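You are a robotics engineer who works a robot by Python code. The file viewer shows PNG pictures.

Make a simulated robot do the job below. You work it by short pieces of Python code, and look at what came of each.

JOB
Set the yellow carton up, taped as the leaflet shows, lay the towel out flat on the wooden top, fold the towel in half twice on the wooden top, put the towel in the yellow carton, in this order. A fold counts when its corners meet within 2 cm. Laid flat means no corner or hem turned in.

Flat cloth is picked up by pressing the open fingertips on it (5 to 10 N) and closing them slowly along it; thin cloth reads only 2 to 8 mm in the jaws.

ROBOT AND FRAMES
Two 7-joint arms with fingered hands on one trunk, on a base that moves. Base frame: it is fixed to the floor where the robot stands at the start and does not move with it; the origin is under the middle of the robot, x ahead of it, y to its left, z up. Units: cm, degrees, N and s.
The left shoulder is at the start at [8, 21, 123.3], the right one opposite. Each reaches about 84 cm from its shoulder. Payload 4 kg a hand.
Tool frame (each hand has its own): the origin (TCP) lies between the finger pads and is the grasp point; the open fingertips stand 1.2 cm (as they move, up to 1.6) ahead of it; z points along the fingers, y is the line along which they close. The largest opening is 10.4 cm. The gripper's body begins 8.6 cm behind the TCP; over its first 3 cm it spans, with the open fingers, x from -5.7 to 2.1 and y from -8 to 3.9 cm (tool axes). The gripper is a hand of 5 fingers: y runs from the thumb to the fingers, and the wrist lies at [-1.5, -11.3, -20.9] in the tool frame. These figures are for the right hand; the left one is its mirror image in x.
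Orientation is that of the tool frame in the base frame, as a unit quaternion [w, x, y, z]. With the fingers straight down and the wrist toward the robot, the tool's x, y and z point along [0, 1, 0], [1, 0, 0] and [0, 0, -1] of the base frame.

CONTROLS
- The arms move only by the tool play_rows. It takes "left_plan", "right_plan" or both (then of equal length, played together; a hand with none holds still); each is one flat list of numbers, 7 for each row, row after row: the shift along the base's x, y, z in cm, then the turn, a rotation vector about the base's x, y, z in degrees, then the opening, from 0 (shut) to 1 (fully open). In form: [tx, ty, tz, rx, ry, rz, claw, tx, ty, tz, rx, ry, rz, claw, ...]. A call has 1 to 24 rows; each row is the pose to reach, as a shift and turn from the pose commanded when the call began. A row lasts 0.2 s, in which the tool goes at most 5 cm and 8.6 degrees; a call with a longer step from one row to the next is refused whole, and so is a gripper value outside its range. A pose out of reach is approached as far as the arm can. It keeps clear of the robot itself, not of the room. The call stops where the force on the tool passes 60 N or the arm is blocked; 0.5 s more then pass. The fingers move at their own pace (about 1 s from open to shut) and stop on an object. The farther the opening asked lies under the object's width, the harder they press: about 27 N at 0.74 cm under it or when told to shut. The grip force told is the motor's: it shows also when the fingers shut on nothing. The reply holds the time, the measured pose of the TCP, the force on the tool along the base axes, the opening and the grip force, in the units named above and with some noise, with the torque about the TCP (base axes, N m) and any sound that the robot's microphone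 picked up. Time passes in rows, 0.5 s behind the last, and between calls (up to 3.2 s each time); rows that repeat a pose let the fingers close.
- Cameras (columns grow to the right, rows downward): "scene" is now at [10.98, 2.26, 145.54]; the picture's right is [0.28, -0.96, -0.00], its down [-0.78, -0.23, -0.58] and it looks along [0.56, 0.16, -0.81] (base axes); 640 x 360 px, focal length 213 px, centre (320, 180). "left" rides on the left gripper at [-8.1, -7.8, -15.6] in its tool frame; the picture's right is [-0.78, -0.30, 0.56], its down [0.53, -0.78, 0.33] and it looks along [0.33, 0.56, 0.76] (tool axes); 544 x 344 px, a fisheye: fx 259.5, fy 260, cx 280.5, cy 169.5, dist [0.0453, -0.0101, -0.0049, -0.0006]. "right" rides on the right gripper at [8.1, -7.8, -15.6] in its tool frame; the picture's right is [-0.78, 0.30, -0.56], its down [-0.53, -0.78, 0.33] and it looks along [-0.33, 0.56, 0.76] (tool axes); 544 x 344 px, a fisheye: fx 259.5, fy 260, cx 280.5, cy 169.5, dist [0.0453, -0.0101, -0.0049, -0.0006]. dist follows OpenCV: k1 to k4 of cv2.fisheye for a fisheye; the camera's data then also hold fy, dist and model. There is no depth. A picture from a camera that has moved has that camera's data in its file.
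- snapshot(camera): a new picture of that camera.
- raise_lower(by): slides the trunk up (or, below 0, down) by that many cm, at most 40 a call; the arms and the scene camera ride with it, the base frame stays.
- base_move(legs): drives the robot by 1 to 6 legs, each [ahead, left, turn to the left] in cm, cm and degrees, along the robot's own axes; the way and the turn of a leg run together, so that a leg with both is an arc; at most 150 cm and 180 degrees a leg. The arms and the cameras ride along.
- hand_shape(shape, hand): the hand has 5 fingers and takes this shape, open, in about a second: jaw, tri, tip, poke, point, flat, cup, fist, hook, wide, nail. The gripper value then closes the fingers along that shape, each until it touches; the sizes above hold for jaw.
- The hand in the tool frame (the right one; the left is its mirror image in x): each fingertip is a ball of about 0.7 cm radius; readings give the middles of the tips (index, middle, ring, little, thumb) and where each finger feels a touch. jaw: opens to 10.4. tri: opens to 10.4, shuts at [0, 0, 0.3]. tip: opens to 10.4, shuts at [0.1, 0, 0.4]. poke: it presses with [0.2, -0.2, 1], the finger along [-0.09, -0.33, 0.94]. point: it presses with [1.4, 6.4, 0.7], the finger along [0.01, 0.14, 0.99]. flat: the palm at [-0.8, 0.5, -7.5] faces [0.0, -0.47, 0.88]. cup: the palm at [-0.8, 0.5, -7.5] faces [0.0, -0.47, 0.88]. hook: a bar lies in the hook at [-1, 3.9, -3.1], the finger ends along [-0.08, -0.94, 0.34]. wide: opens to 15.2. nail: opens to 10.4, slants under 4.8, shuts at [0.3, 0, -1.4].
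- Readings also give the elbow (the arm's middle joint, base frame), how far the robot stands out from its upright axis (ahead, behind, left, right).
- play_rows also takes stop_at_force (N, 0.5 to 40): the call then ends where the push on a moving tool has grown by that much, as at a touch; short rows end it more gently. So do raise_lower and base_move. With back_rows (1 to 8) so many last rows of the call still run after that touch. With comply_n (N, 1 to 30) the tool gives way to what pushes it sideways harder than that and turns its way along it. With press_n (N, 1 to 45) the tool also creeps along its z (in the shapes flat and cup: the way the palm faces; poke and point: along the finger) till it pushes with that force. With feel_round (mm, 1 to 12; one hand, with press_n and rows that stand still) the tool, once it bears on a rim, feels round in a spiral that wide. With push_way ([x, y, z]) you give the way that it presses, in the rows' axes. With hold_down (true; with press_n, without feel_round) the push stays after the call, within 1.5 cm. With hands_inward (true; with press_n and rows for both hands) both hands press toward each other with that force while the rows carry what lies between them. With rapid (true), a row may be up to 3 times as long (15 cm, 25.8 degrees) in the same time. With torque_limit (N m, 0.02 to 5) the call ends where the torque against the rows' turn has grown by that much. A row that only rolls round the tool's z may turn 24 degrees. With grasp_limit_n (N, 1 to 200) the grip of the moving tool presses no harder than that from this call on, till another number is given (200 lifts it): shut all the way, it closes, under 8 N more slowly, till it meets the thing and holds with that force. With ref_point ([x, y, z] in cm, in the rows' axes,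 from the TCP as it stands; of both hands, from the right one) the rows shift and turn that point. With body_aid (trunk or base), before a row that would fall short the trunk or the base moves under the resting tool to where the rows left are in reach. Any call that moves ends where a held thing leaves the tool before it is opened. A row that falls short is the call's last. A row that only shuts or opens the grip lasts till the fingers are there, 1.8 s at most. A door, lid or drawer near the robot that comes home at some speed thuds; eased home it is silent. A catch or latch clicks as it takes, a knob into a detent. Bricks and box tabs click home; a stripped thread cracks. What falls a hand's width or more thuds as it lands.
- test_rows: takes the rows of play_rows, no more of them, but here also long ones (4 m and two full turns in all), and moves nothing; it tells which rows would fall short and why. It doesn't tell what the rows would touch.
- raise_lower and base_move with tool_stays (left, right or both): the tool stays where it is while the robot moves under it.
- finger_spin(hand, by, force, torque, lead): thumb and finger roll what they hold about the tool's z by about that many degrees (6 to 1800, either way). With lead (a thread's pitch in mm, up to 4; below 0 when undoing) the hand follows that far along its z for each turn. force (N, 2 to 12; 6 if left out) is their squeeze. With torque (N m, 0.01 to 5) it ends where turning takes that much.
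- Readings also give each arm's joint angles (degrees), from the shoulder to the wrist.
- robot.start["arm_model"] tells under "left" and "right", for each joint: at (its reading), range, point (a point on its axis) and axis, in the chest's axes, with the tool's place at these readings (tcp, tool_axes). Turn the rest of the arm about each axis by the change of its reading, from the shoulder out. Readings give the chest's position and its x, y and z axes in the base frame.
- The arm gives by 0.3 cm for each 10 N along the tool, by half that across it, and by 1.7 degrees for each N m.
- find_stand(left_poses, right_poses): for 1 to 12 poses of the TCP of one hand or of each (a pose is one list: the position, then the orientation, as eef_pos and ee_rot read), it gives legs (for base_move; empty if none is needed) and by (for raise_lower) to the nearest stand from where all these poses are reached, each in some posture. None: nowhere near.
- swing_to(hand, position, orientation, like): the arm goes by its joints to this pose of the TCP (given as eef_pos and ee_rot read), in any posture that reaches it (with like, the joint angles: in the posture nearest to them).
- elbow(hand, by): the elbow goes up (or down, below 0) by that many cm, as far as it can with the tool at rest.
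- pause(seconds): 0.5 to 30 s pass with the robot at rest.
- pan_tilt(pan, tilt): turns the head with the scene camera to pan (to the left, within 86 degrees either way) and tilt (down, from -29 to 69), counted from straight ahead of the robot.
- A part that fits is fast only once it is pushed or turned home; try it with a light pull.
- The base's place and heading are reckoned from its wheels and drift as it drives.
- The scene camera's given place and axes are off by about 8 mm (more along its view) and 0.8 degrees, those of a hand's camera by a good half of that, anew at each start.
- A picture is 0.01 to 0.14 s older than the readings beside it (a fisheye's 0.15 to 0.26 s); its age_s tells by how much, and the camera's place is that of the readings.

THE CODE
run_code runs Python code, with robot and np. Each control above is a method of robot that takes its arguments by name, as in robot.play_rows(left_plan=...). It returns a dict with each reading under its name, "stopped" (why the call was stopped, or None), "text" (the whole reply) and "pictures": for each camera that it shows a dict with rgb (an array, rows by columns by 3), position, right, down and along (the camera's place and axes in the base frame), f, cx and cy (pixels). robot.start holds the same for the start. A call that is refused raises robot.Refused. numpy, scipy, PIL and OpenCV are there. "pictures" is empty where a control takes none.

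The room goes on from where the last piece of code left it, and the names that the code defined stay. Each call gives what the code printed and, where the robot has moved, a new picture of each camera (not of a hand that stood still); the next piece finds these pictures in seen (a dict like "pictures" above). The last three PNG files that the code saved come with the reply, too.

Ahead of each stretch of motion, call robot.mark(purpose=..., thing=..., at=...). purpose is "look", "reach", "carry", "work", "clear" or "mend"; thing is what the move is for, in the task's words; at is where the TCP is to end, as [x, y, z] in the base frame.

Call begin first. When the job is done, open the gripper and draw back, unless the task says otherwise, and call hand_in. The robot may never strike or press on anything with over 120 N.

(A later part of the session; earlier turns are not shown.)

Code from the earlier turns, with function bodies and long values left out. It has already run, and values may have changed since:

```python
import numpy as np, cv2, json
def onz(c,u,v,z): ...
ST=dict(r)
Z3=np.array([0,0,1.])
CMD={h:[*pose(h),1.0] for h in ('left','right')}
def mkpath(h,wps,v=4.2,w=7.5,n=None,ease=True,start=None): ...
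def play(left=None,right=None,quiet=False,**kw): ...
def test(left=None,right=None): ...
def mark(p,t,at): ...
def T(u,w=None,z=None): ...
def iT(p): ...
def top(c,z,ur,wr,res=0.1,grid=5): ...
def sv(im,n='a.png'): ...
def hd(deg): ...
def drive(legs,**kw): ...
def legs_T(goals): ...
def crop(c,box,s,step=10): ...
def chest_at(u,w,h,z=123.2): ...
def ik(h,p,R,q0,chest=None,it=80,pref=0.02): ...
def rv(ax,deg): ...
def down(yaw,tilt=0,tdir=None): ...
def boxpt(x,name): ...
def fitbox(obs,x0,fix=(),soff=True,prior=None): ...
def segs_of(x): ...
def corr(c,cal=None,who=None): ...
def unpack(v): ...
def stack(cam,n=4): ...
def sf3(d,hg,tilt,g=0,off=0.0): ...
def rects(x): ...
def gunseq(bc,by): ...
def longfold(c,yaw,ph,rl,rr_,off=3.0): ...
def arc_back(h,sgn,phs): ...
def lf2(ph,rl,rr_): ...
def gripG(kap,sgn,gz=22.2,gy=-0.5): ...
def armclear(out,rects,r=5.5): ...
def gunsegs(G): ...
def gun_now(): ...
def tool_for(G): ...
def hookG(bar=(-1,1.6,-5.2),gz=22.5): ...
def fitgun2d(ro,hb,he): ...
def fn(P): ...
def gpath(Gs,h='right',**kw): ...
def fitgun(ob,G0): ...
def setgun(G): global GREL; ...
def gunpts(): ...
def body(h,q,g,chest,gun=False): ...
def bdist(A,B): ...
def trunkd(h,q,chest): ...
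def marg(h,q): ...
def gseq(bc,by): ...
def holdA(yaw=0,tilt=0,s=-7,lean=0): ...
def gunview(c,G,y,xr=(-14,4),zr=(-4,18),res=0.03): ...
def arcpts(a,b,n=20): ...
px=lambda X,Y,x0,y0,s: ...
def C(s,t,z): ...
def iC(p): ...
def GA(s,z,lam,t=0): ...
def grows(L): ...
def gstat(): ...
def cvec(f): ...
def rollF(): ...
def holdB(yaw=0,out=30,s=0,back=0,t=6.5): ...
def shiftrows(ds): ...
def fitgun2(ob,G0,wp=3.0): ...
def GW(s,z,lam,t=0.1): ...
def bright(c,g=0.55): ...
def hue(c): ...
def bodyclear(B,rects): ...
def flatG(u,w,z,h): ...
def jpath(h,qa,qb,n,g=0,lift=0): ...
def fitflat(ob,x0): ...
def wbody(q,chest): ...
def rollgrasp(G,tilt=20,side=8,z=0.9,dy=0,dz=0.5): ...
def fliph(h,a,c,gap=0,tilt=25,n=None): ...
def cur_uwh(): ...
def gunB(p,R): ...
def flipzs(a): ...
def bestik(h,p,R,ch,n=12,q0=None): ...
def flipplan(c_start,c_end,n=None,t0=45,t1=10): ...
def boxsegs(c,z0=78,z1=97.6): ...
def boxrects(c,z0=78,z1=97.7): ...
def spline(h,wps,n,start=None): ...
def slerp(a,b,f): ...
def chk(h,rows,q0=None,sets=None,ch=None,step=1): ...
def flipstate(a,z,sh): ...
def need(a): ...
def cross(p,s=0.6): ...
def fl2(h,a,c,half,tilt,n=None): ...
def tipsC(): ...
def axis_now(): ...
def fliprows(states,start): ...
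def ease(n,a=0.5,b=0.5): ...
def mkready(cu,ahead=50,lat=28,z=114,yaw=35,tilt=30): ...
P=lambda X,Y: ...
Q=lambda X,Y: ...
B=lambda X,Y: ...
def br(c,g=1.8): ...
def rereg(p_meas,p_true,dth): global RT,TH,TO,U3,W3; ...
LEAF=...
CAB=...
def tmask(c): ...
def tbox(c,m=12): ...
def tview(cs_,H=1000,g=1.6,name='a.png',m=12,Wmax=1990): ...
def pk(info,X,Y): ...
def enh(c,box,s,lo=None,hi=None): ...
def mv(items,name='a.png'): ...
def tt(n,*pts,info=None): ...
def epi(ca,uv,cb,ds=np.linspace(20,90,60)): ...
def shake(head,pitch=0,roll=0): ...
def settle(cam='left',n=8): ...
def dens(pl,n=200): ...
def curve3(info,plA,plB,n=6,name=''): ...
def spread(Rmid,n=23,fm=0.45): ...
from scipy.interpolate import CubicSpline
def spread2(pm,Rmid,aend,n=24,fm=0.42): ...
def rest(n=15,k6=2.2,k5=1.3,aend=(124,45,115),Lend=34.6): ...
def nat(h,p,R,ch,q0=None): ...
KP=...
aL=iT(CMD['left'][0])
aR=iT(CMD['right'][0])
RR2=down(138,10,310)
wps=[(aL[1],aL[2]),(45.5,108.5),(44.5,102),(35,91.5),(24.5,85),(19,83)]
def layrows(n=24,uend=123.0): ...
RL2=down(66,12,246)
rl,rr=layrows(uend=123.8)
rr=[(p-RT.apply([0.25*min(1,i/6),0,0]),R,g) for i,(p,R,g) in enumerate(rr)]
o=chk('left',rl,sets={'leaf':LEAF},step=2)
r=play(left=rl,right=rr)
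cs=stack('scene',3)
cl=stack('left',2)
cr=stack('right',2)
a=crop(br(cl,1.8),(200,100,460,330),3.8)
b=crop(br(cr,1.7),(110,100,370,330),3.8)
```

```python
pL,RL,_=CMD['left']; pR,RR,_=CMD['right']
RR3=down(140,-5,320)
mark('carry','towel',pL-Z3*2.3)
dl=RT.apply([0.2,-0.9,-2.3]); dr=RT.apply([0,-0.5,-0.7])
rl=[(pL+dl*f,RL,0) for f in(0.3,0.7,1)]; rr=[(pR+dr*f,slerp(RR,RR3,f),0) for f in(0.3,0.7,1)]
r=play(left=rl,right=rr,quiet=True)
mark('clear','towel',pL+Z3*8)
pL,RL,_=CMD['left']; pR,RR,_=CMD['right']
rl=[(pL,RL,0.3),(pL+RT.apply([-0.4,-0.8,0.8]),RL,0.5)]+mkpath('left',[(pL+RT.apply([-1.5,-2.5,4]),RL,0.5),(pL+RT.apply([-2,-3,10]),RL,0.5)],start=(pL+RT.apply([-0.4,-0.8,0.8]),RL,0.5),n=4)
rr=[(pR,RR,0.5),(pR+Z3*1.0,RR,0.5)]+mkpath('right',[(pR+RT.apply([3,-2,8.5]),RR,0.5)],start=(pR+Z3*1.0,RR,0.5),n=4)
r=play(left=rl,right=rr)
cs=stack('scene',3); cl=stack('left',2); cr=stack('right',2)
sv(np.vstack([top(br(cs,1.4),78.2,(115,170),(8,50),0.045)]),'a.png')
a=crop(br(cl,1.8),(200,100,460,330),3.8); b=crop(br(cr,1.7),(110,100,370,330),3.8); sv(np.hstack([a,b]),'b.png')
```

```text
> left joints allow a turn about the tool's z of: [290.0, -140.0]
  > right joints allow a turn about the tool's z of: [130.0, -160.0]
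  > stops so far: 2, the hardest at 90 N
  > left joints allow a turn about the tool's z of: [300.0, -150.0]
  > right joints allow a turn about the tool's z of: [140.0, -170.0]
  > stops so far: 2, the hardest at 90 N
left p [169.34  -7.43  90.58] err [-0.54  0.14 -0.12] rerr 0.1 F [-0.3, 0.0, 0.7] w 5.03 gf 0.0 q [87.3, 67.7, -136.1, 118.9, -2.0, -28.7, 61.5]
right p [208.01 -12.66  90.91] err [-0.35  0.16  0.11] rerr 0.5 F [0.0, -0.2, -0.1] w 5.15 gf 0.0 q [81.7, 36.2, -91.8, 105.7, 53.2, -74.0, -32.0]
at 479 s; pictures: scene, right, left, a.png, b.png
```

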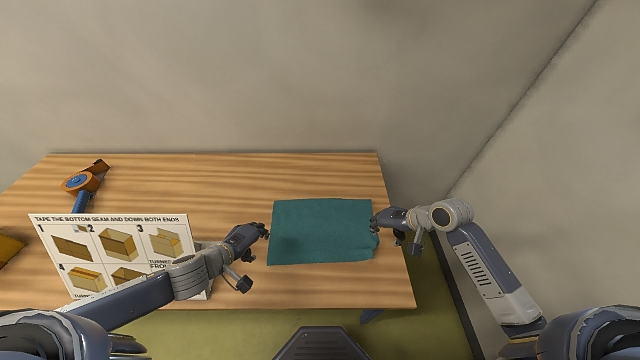

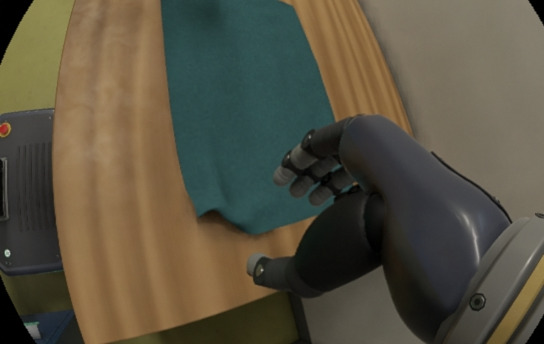

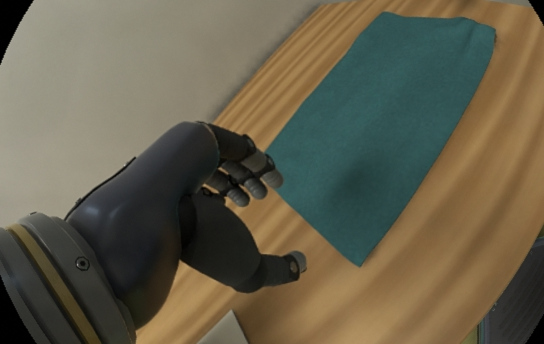

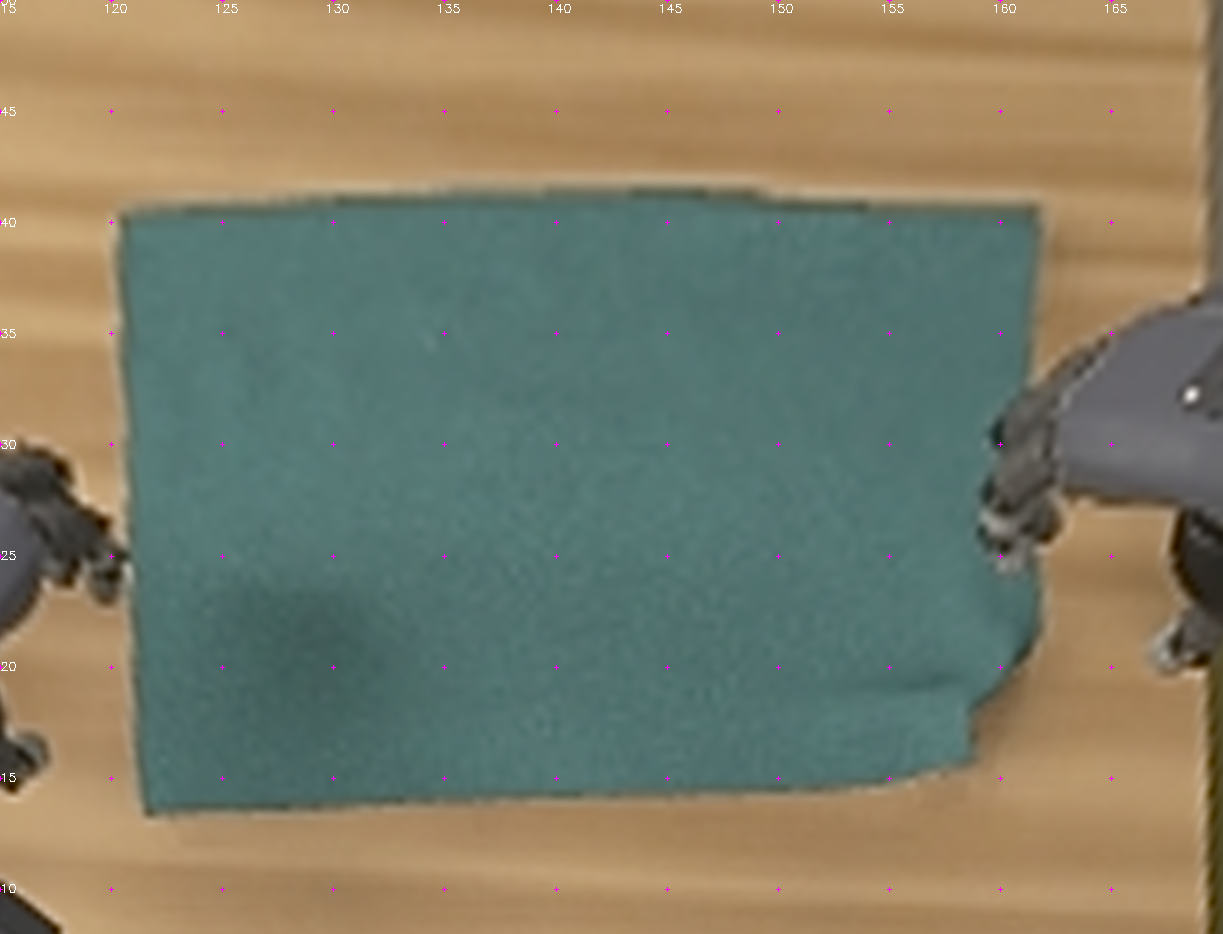

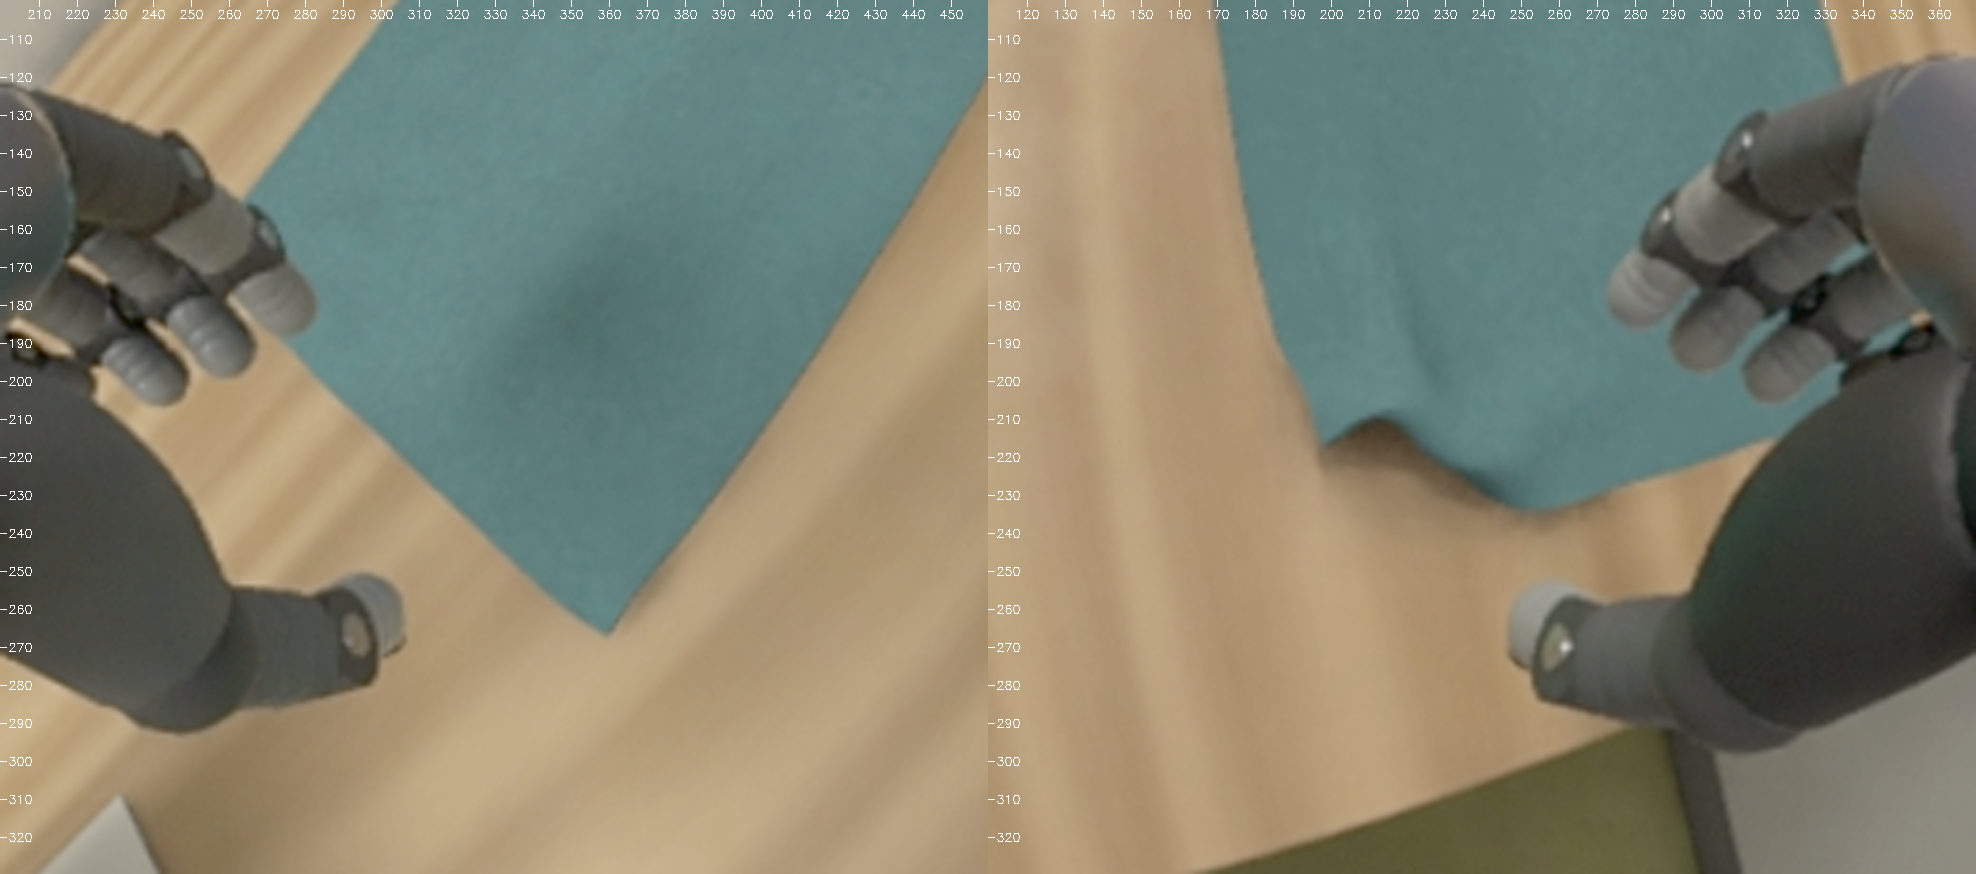

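```python
cs=stack('scene',5); cl=stack('left',5); cr=stack('right',6)
V=mv([(cr,(175,170,285,250),10),(cl,(470,12,510,62),16)])
sv(np.hstack([top(br(c,1.6),78.2,(148,168),(9,29),0.03,grid=2) for c in(cs,cr)]),'b.png')
```

```text
at 479 s; pictures: a.png, b.png
```

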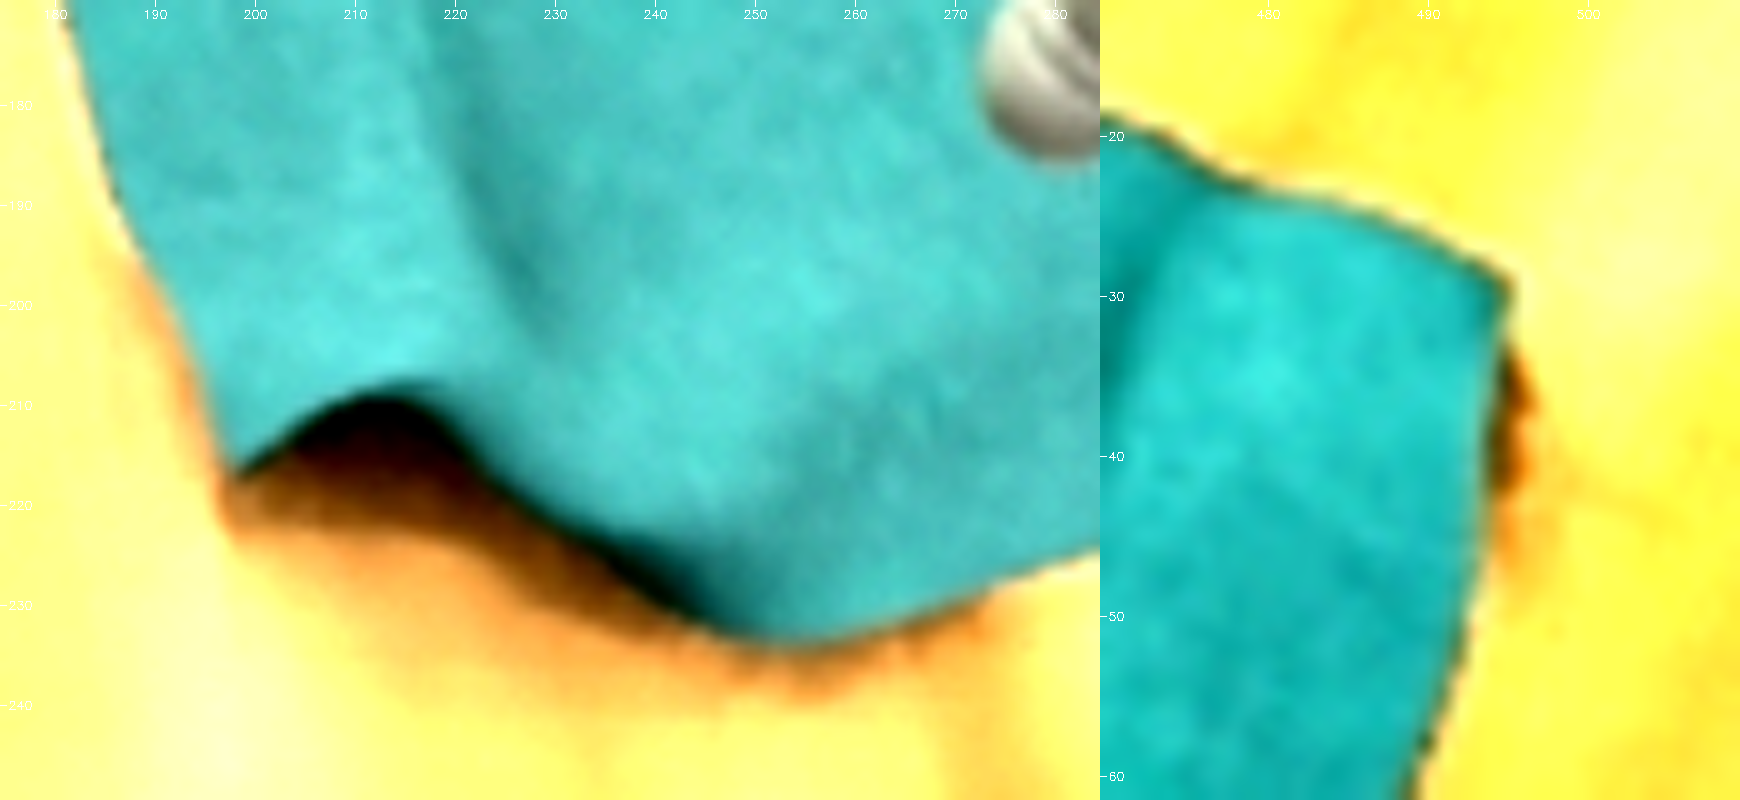

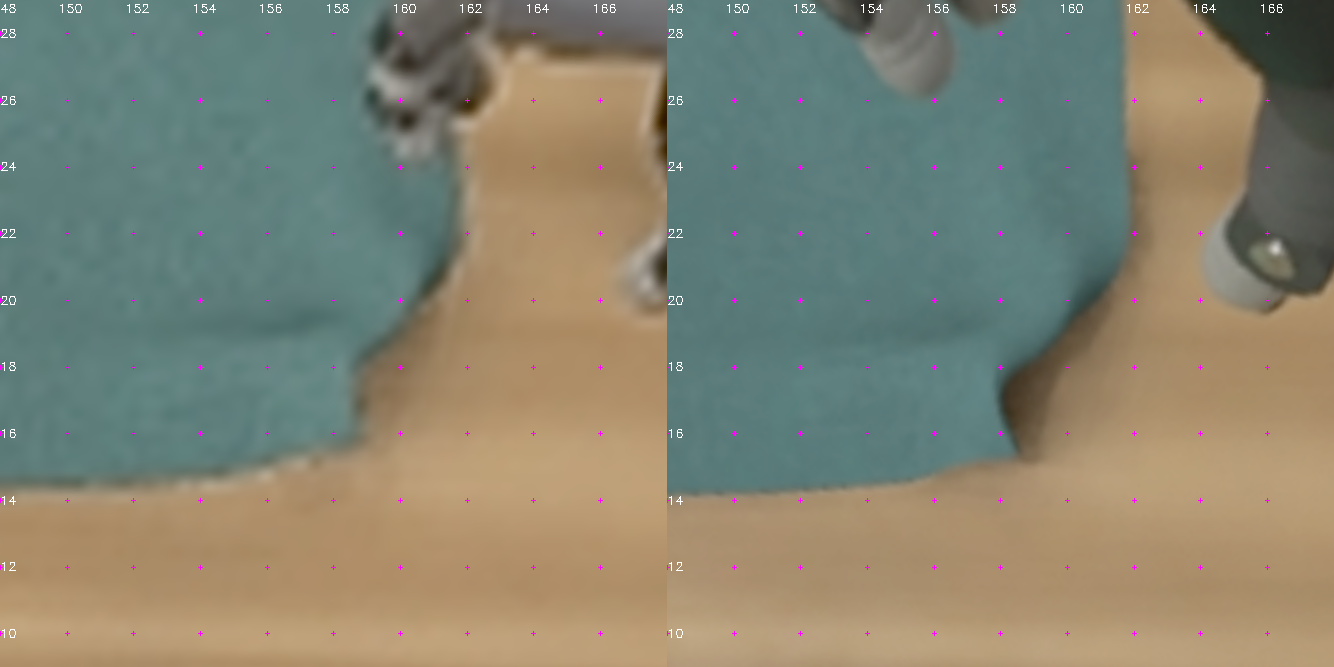

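```python
tL=T(126.5,26,79.75); tR=T(153,28.5,79.75); RLs=down(82); RRs=down(130)
rl=spline('left',[(tL+Z3*4+RT.apply([-1,-2,0]),slerp(CMD['left'][1],RLs,0.8),0.5),(tL,RLs,0.5)],8)
rr=spline('right',[(tR+Z3*4+RT.apply([1.5,-2,0]),slerp(CMD['right'][1],RRs,0.8),0.5),(tR,RRs,0.5)],8)
d=RT.apply([-6,0.8,0])
o=chk('left',rl+[(tL+d,RLs,0.5)],sets={'leaf':LEAF})
mark('mend','towel',tR+d)
r=play(left=rl,right=rr,quiet=True)
r=play(left=[tuple(CMD['left'])]*3,right=[tuple(CMD['right'])]*3,press_n=4)
pL,pR=CMD['left'][0],CMD['right'][0]
F=ease(6)
r=play(left=[(pL+d*f,CMD['left'][1],0.5) for f in F],right=[(pR+d*f,CMD['right'][1],0.5) for f in F],press_n=4)
cs=stack('scene',4)
sv(top(br(cs,1.4),78.2,(108,170),(8,50),0.045),'a.png')
```

```text
left max step 2.6 3.5
right max step 2.8 1.9
left ep 0.0 marg [13, 17, 22, 26, 29, 32, 35, 37, 34] q [  59.   50. -113.   82.   20.  -39.   50.]
    leaf [10.6, 11.0, 10.5, 9.4, 8.5, 7.6, 7.2, 7.2, 4.1]
  > left joints allow a turn about the tool's z of: [40.0, -160.0]
  > right joints allow a turn about the tool's z of: [160.0, -90.0]
  > stops so far: 2, the hardest at 90 N
  > left_mean force: [0.3, 0.23, 0.41]
  > right_mean force: [-0.08, -0.05, 0.03]
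  > left joints allow a turn about the tool's z of: [40.0, -160.0]
  > right joints allow a turn about the tool's z of: [160.0, -90.0]
  > stops so far: 2, the hardest at 90 N
left p [176.27   2.58  79.3 ] err [0. 0. 0.] rerr 0.0 F [-0.4, -0.1, 0.5] w 5.04 gf 0.1 q [49.0, 51.3, -115.9, 83.5, 12.6, -44.1, 67.4]
right p [202.63  -0.24  79.32] err [0. 0. 0.] rerr 0.0 F [0.1, -0.8, -0.2] w 5.15 gf 0.1 q [47.0, 31.8, -78.4, 71.7, 45.5, -45.5, -23.6]
  > left joints allow a turn about the tool's z of: [130.0, -160.0]
  > right joints allow a turn about the tool's z of: [140.0, -80.0]
  > stops so far: 2, the hardest at 90 N
left p [170.45   4.64  79.24] err [0. 0. 0.] rerr 0.0 F [1.1, -0.9, 3.2] w 5.18 gf 0.1 q [56.2, 56.0, -119.1, 82.0, 18.0, -35.8, 62.0]
right p [196.94   1.83  79.31] err [0. 0. 0.] rerr 0.0 F [2.3, -0.1, 3.5] w 5.09 gf 0.0 q [33.7, 32.8, -74.4, 68.1, 39.4, -43.2, -12.5]
at 485 s; pictures: scene, right, left, a.png
```

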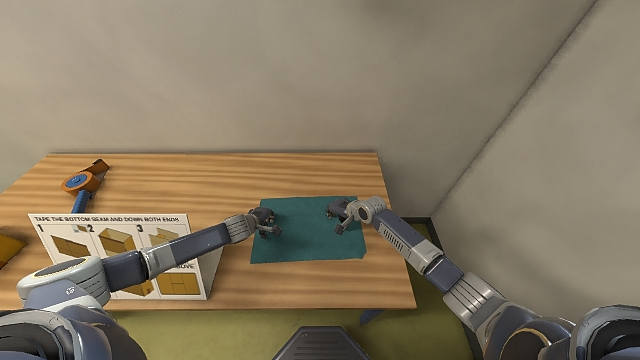

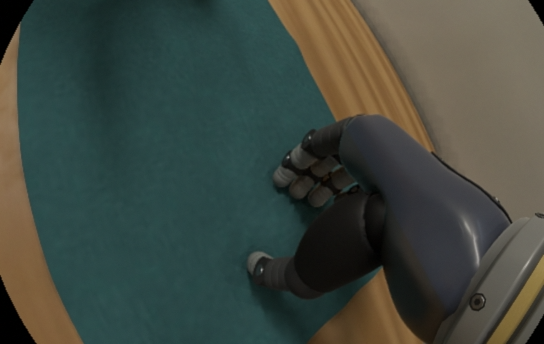

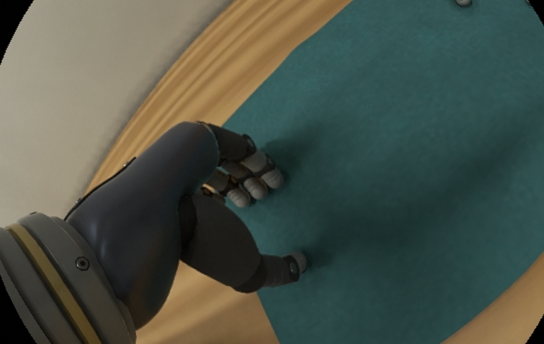

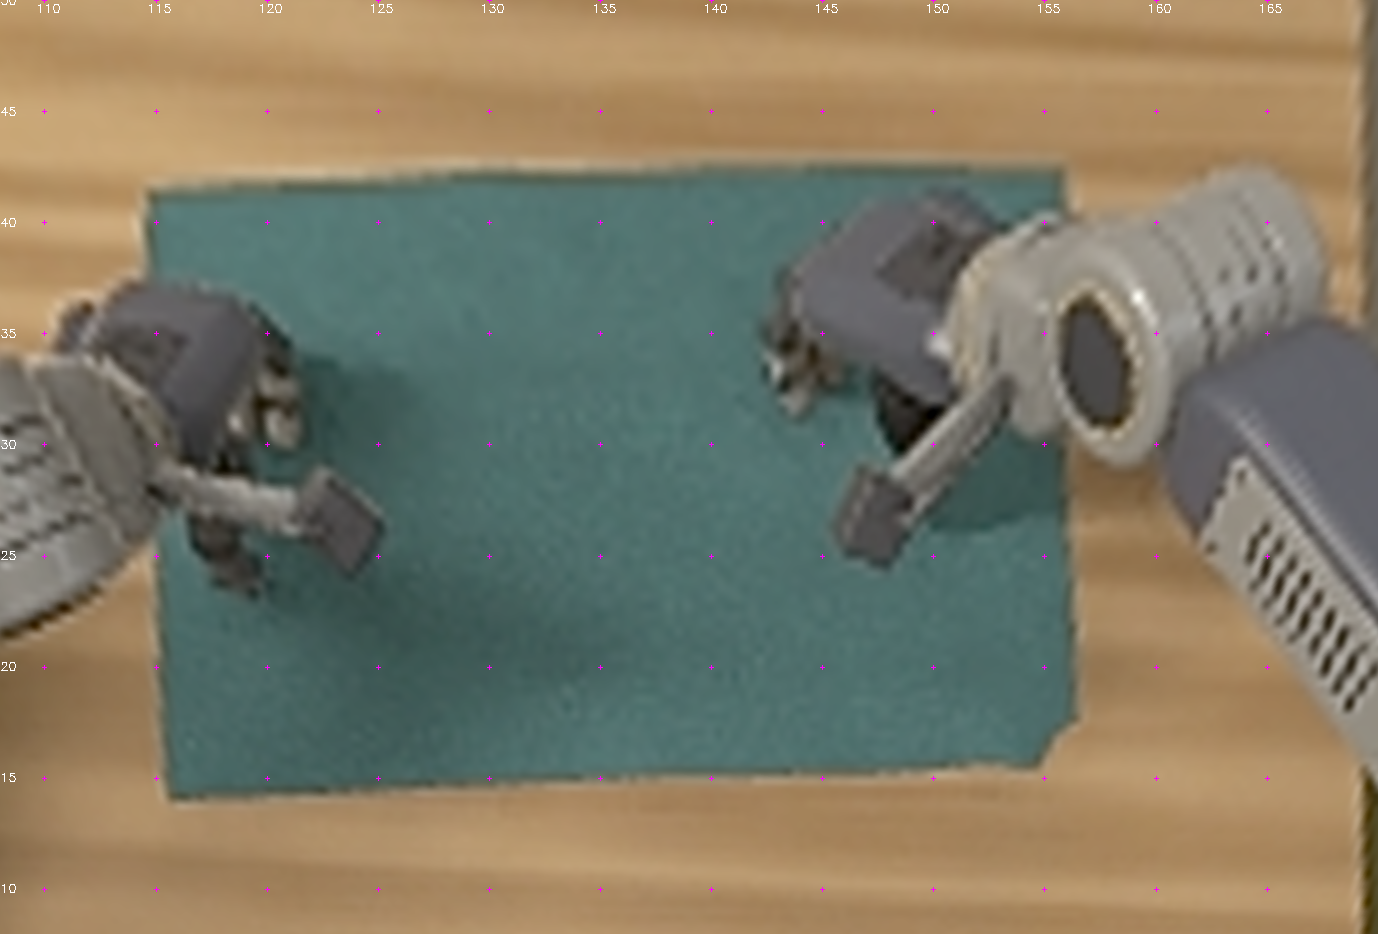

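```python
cs=stack('scene',6); sv(crop(br(cs,1.5),(345,238,375,268),25,step=5),'a.png')
```

```text
at 485 s; pictures: a.png
```

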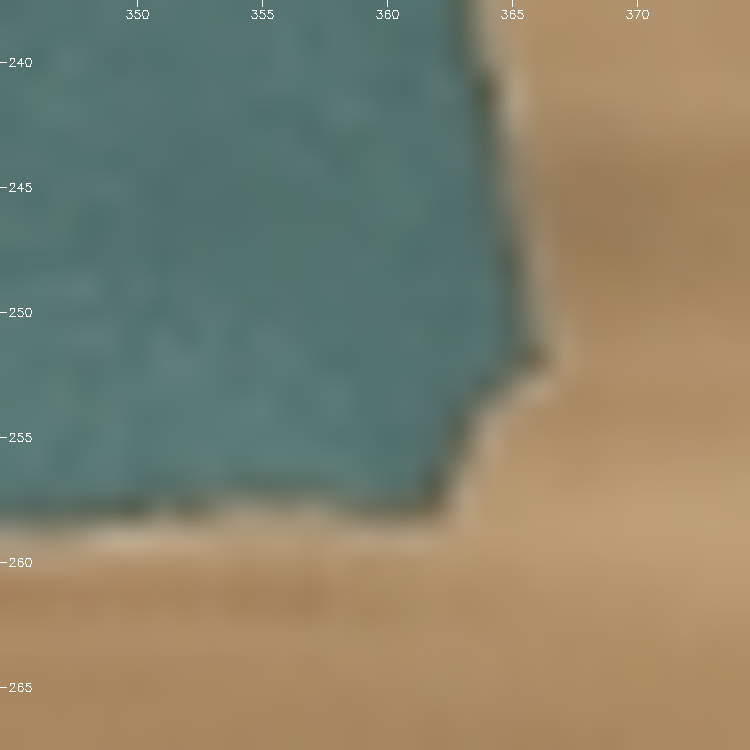

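```python
d=RT.apply(hd(122)*4.0); F=ease(4)
pL,pR=CMD['left'][0],CMD['right'][0]
rl=[(pL+d*f,CMD['left'][1],0.5) for f in F]; rr=[(pR+d*f,CMD['right'][1],0.5) for f in F]
o=chk('left',rl,sets={'leaf':LEAF}); print(iT(ST['left_elbow']),iT(o[-1][3][3]),iT(o[-1][3][5]))
if bodyclear(body('left',o[-1][0],0.5,None),LEAF)>1.5:
    mark('mend','towel',rr[-1][0])
    r=play(left=rl,right=rr,press_n=4)
    cs=stack('scene',4); sv(crop(br(cs,1.5),(335,228,375,268),20,step=5),'a.png')
```

```text
left ep 0.0 marg [29, 31, 33, 34] q [  54.   55. -113.   74.   28.  -32.   49.]
    leaf [3.2, 2.4, 1.6, 1.2]
[ 97.31  -2.71 113.67] [ 98.05  -2.23 113.08] [114.91  19.01 100.09]
at 485 s; pictures: none, as the robot has not moved
```

```python
d=RT.apply(hd(90)*4.5); F=ease(5)
rl=[(pL+d*f,CMD['left'][1],0.5) for f in F]; rr=[(pR+d*f,CMD['right'][1],0.5) for f in F]
o=chk('left',rl,sets={'leaf':LEAF})
if bodyclear(body('left',o[-1][0],0.5,None),LEAF)>2:
    mark('mend','towel',rr[-1][0])
    r=play(left=rl,right=rr,press_n=4)
    cs=stack('scene',4); sv(crop(br(cs,1.5),(335,222,375,262),20,step=5),'a.png')
```

```text
left ep 0.0 marg [30, 32, 34, 37, 39] q [  50.   53. -108.   72.   27.  -34.   48.]
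    leaf [3.5, 3.2, 2.6, 2.1, 1.9]
at 485 s; pictures: none, as the robot has not moved
```

```python
mark('mend','towel',rr[-1][0])
r=play(left=rl,right=rr,press_n=4); print(iT(r['left_elbow']))
cs=stack('scene',4); sv(crop(br(cs,1.5),(335,222,375,262),20,step=5),'a.png')
```

```text
> left joints allow a turn about the tool's z of: [20.0, -120.0]
  > right joints allow a turn about the tool's z of: [120.0, -50.0]
  > stops so far: 2, the hardest at 90 N
left p [171.3    9.01  79.29] err [0. 0. 0.] rerr 0.0 F [-0.2, -0.9, 3.4] w 5.11 gf 0.1 q [47.7, 58.4, -115.1, 72.7, 26.5, -32.4, 58.3]
right p [197.73   6.19  79.17] err [0. 0. 0.] rerr 0.0 F [-0.5, -1.5, 2.3] w 5.21 gf 0.0 q [24.2, 39.8, -69.8, 56.4, 48.3, -39.9, -16.7]
[ 98.69   0.59 114.14]
at 487 s; pictures: scene, right, left, a.png
```

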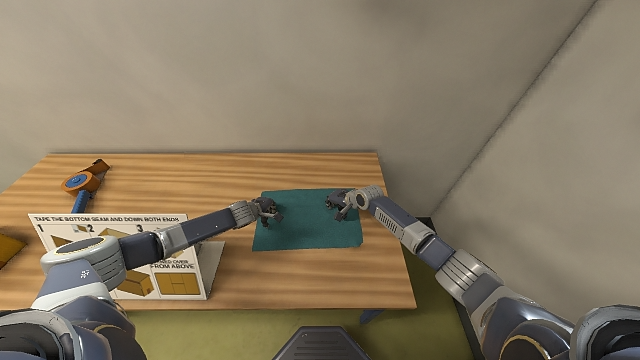

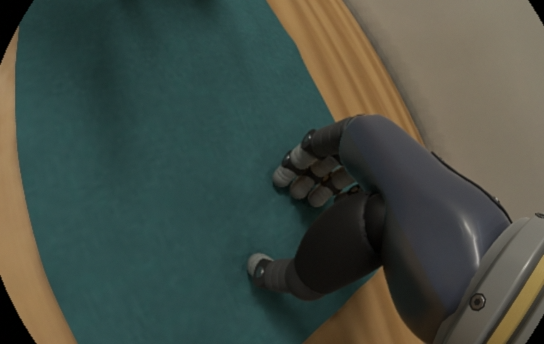

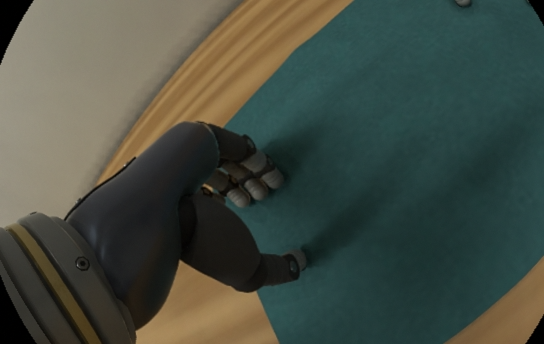

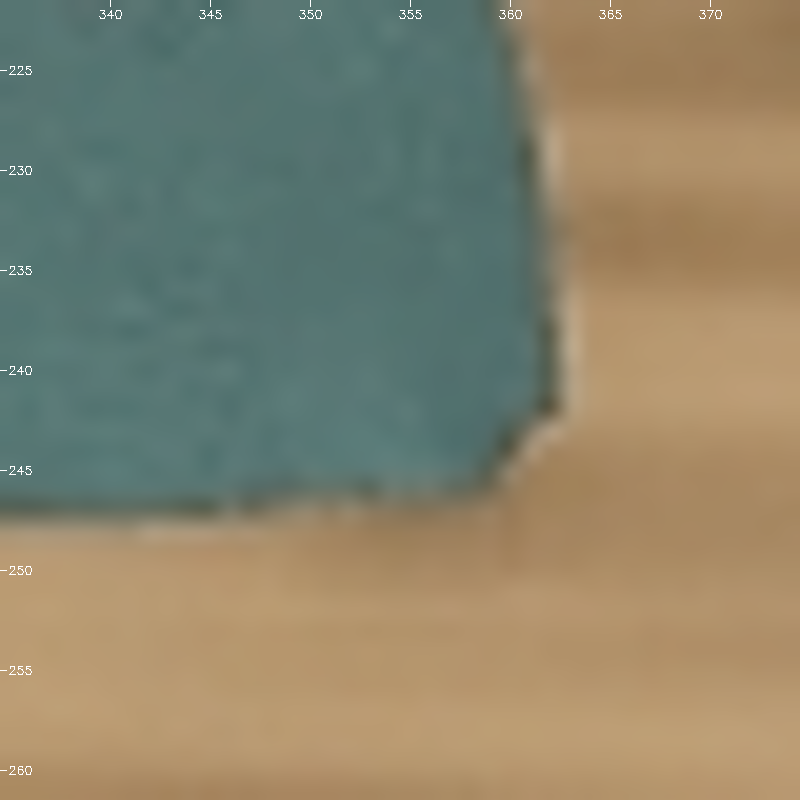

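```python
d=RT.apply(hd(160)*2.6); F=ease(3)
pL,pR=CMD['left'][0],CMD['right'][0]; pR_before=pR.copy()
rl=[(pL,CMD['left'][1],0.5) for f in F]; rr=[(pR+d*f,CMD['right'][1],0.5) for f in F]
mark('mend','towel',rr[-1][0])
r=play(right=rr,press_n=4)
cs=stack('scene',4); sv(np.hstack([crop(br(cs,1.5),(330,222,370,262),20,step=5),crop(br(cs,1.3),(240,165,380,265),8)]),'a.png')
```

```text
> right joints allow a turn about the tool's z of: [110.0, -50.0]
  > stops so far: 2, the hardest at 90 N
right p [195.7    7.58  79.16] err [0. 0. 0.] rerr 0.0 F [0.8, -0.1, 3.1] w 5.21 gf 0.0 q [18.2, 41.7, -68.2, 52.5, 47.9, -38.5, -13.6]
at 488 s; pictures: scene, right, a.png
```

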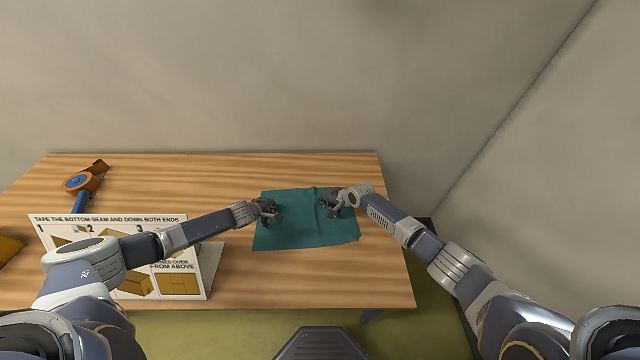

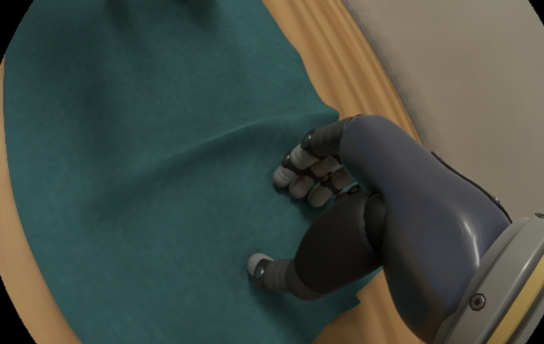

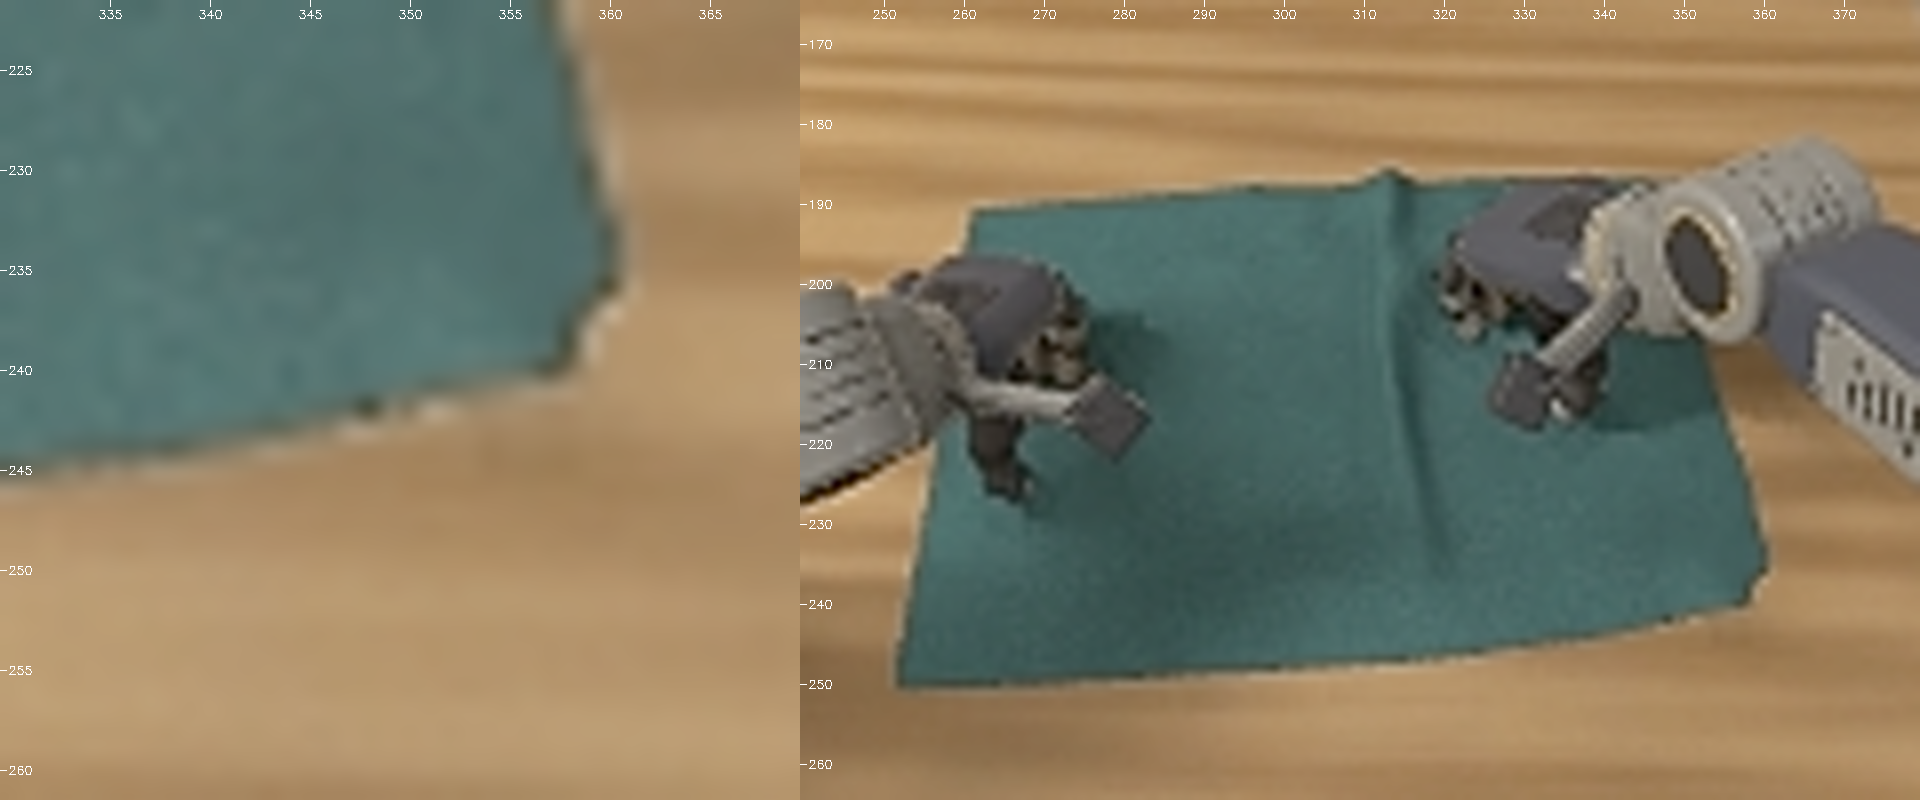

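```python
pL,pR=CMD['left'][0],CMD['right'][0]
d=RT.apply([16.6,-4.5,0]); F=ease(12); back=(pR_before-pR)*[1,1,0]
rl=[(pL+d*max(0,(f-0.12)/0.88),CMD['left'][1],0.5) for f in F]; rr=[(pR+back*min(1,f/0.12)+d*max(0,(f-0.12)/0.88),CMD['right'][1],0.5) for f in F]
o=chk('right',rr,sets={'cab':CAB},step=2); print(iT(rr[-1][0]),iT(o[-1][3][3]))
t=test(left=rl,right=rr)
if 'every row is in reach' in t['text']:
    mark('mend','towel',rr[-1][0])
    r=play(left=rl,right=rr,press_n=3.5)
    cs=stack('scene',4); sv(crop(br(cs,1.3),(280,180,430,275),10),'a.png')
```

```text
right ep 0.0 marg [50, 55, 59, 61, 59, 53] q [ 54.  33. -71.  65.  58. -50. -45.]
    cab [18.0, 15.0, 12.5, 10.5, 8.8, 7.5]
[163.12  29.28  79.16] [175.4   -7.67 104.12]
every row is in reach
left fingertips at the last pose, as now bent (base frame): [[188.5, 4.2, 78.7], [186.9, 4.9, 78.7], [185.3, 5.3, 79.0], [183.9, 6.1, 80.3], [185.7, -1.9, 78.8]]
right fingertips at the last pose, as now bent (base frame): [[211.0, 1.0, 78.6], [212.5, 1.8, 78.6], [213.9, 2.7, 79.0], [215.0, 3.5, 80.2], [214.7, -4.6, 78.8]]
  > left joints allow a turn about the tool's z of: [50.0, -110.0]
  > right joints allow a turn about the tool's z of: [170.0, -70.0]
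  > stops so far: 2, the hardest at 90 N
left p [186.73   1.33  79.29] err [0. 0. 0.] rerr 0.0 F [-0.5, 0.2, 4.0] w 5.24 gf 0.0 q [27.3, 44.7, -101.9, 75.6, 9.2, -53.2, 70.9]
right p [212.96  -1.49  79.31] err [0. 0. 0.] rerr 0.0 F [-0.9, 0.5, 4.8] w 5.14 gf 0.0 q [55.6, 32.6, -70.2, 66.1, 57.4, -51.1, -46.7]
at 491 s; pictures: scene, right, left, a.png
```

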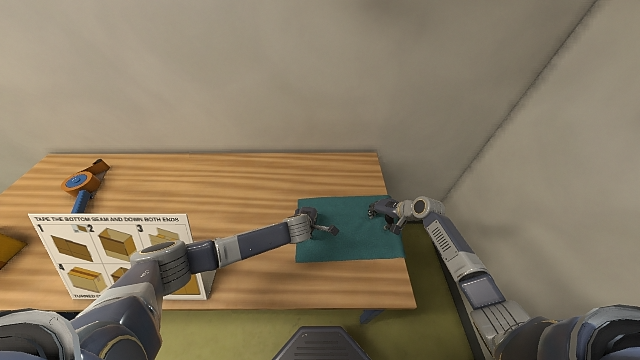

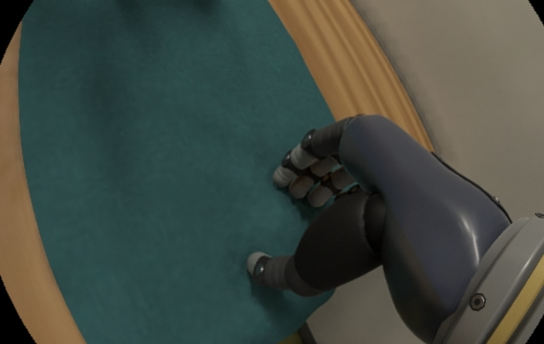

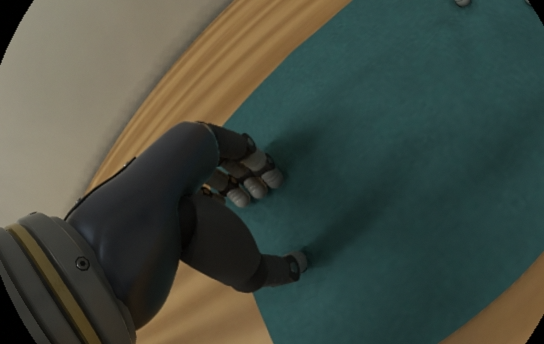

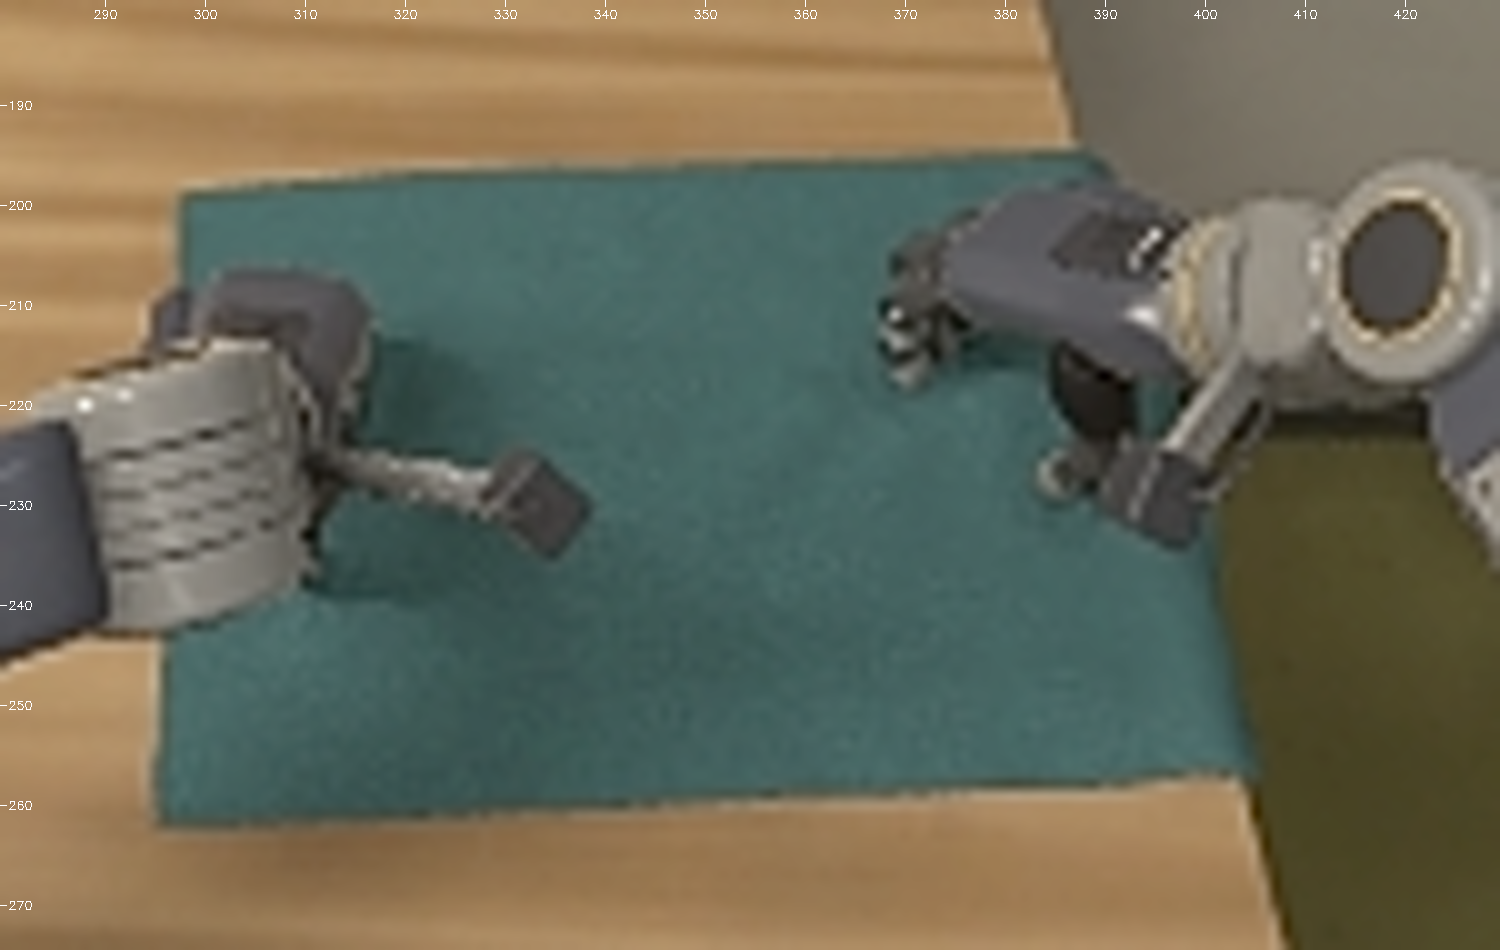

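```python
P=lambda X,Y:px(X,Y,280,180,10)
nl=iT(onz(cs,*P(155,828),78.2)); nr=iT(onz(cs,*P(1240,776),78.2)); fl=iT(onz(cs,*P(180,192),78.2)); fr_=iT(onz(cs,*P(1075,150),78.2))
e0=iT(onz(cs,205,306.3,78)); print(nl,nr,fl,fr_)
def rigid(c,dth,d,F,hs=('left','right')):
    out={}
    for h in hs:
        p,R,g=CMD[h]; cw=T(c[0],c[1],p[2]); out[h]=[(cw+rv(Z3,dth*f).apply(p-cw)+RT.apply([d[0]*f,d[1]*f,0]),rv(Z3,dth*f)*R,g) for f in F]
    return out
th=np.degrees(np.arctan2(nr[1]-nl[1],nr[0]-nl[0])); print(th)
rows=rigid(nl,-th,(119.3-nl[0],-1.5),ease(9))
mark('work','towel',rows['right'][-1][0])
r=play(**rows,press_n=3.5,quiet=True)
mark('clear','towel',CMD['right'][0]+Z3*6)
r=play(**{h:mkpath(h,[(CMD[h][0]+Z3*6,None,None)],n=3) for h in('left','right')})
cs=stack('scene',5)
sv(top(br(cs,1.4),78.2,(110,172),(-4,46),0.045),'a.png')
```

```text
[131.28  14.23  78.2 ] [169.29  15.68  78.2 ] [130.48  41.17  78.2 ] [169.21  42.92  78.2 ]
2.181555090525987
  > left joints allow a turn about the tool's z of: [40.0, -160.0]
  > right joints allow a turn about the tool's z of: [170.0, -110.0]
  > stops so far: 2, the hardest at 90 N
  > left joints allow a turn about the tool's z of: [40.0, -150.0]
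  > right joints allow a turn about the tool's z of: [190.0, -150.0]
  > stops so far: 2, the hardest at 90 N
left p [175.01   1.87  84.93] err [-0.25 -0.05 -0.24] rerr 0.3 F [-1.1, 0.3, -0.2] w 5.12 gf 0.1 q [55.3, 55.6, -113.3, 95.3, 19.5, -50.1, 58.5]
right p [201.37  -2.07  85.07] err [-0.02 -0.09 -0.19] rerr 0.5 F [0.3, 0.4, 0.4] w 5.22 gf 0.0 q [49.5, 24.7, -70.8, 86.6, 34.5, -59.5, -19.1]
at 494 s; pictures: scene, right, left, a.png
```

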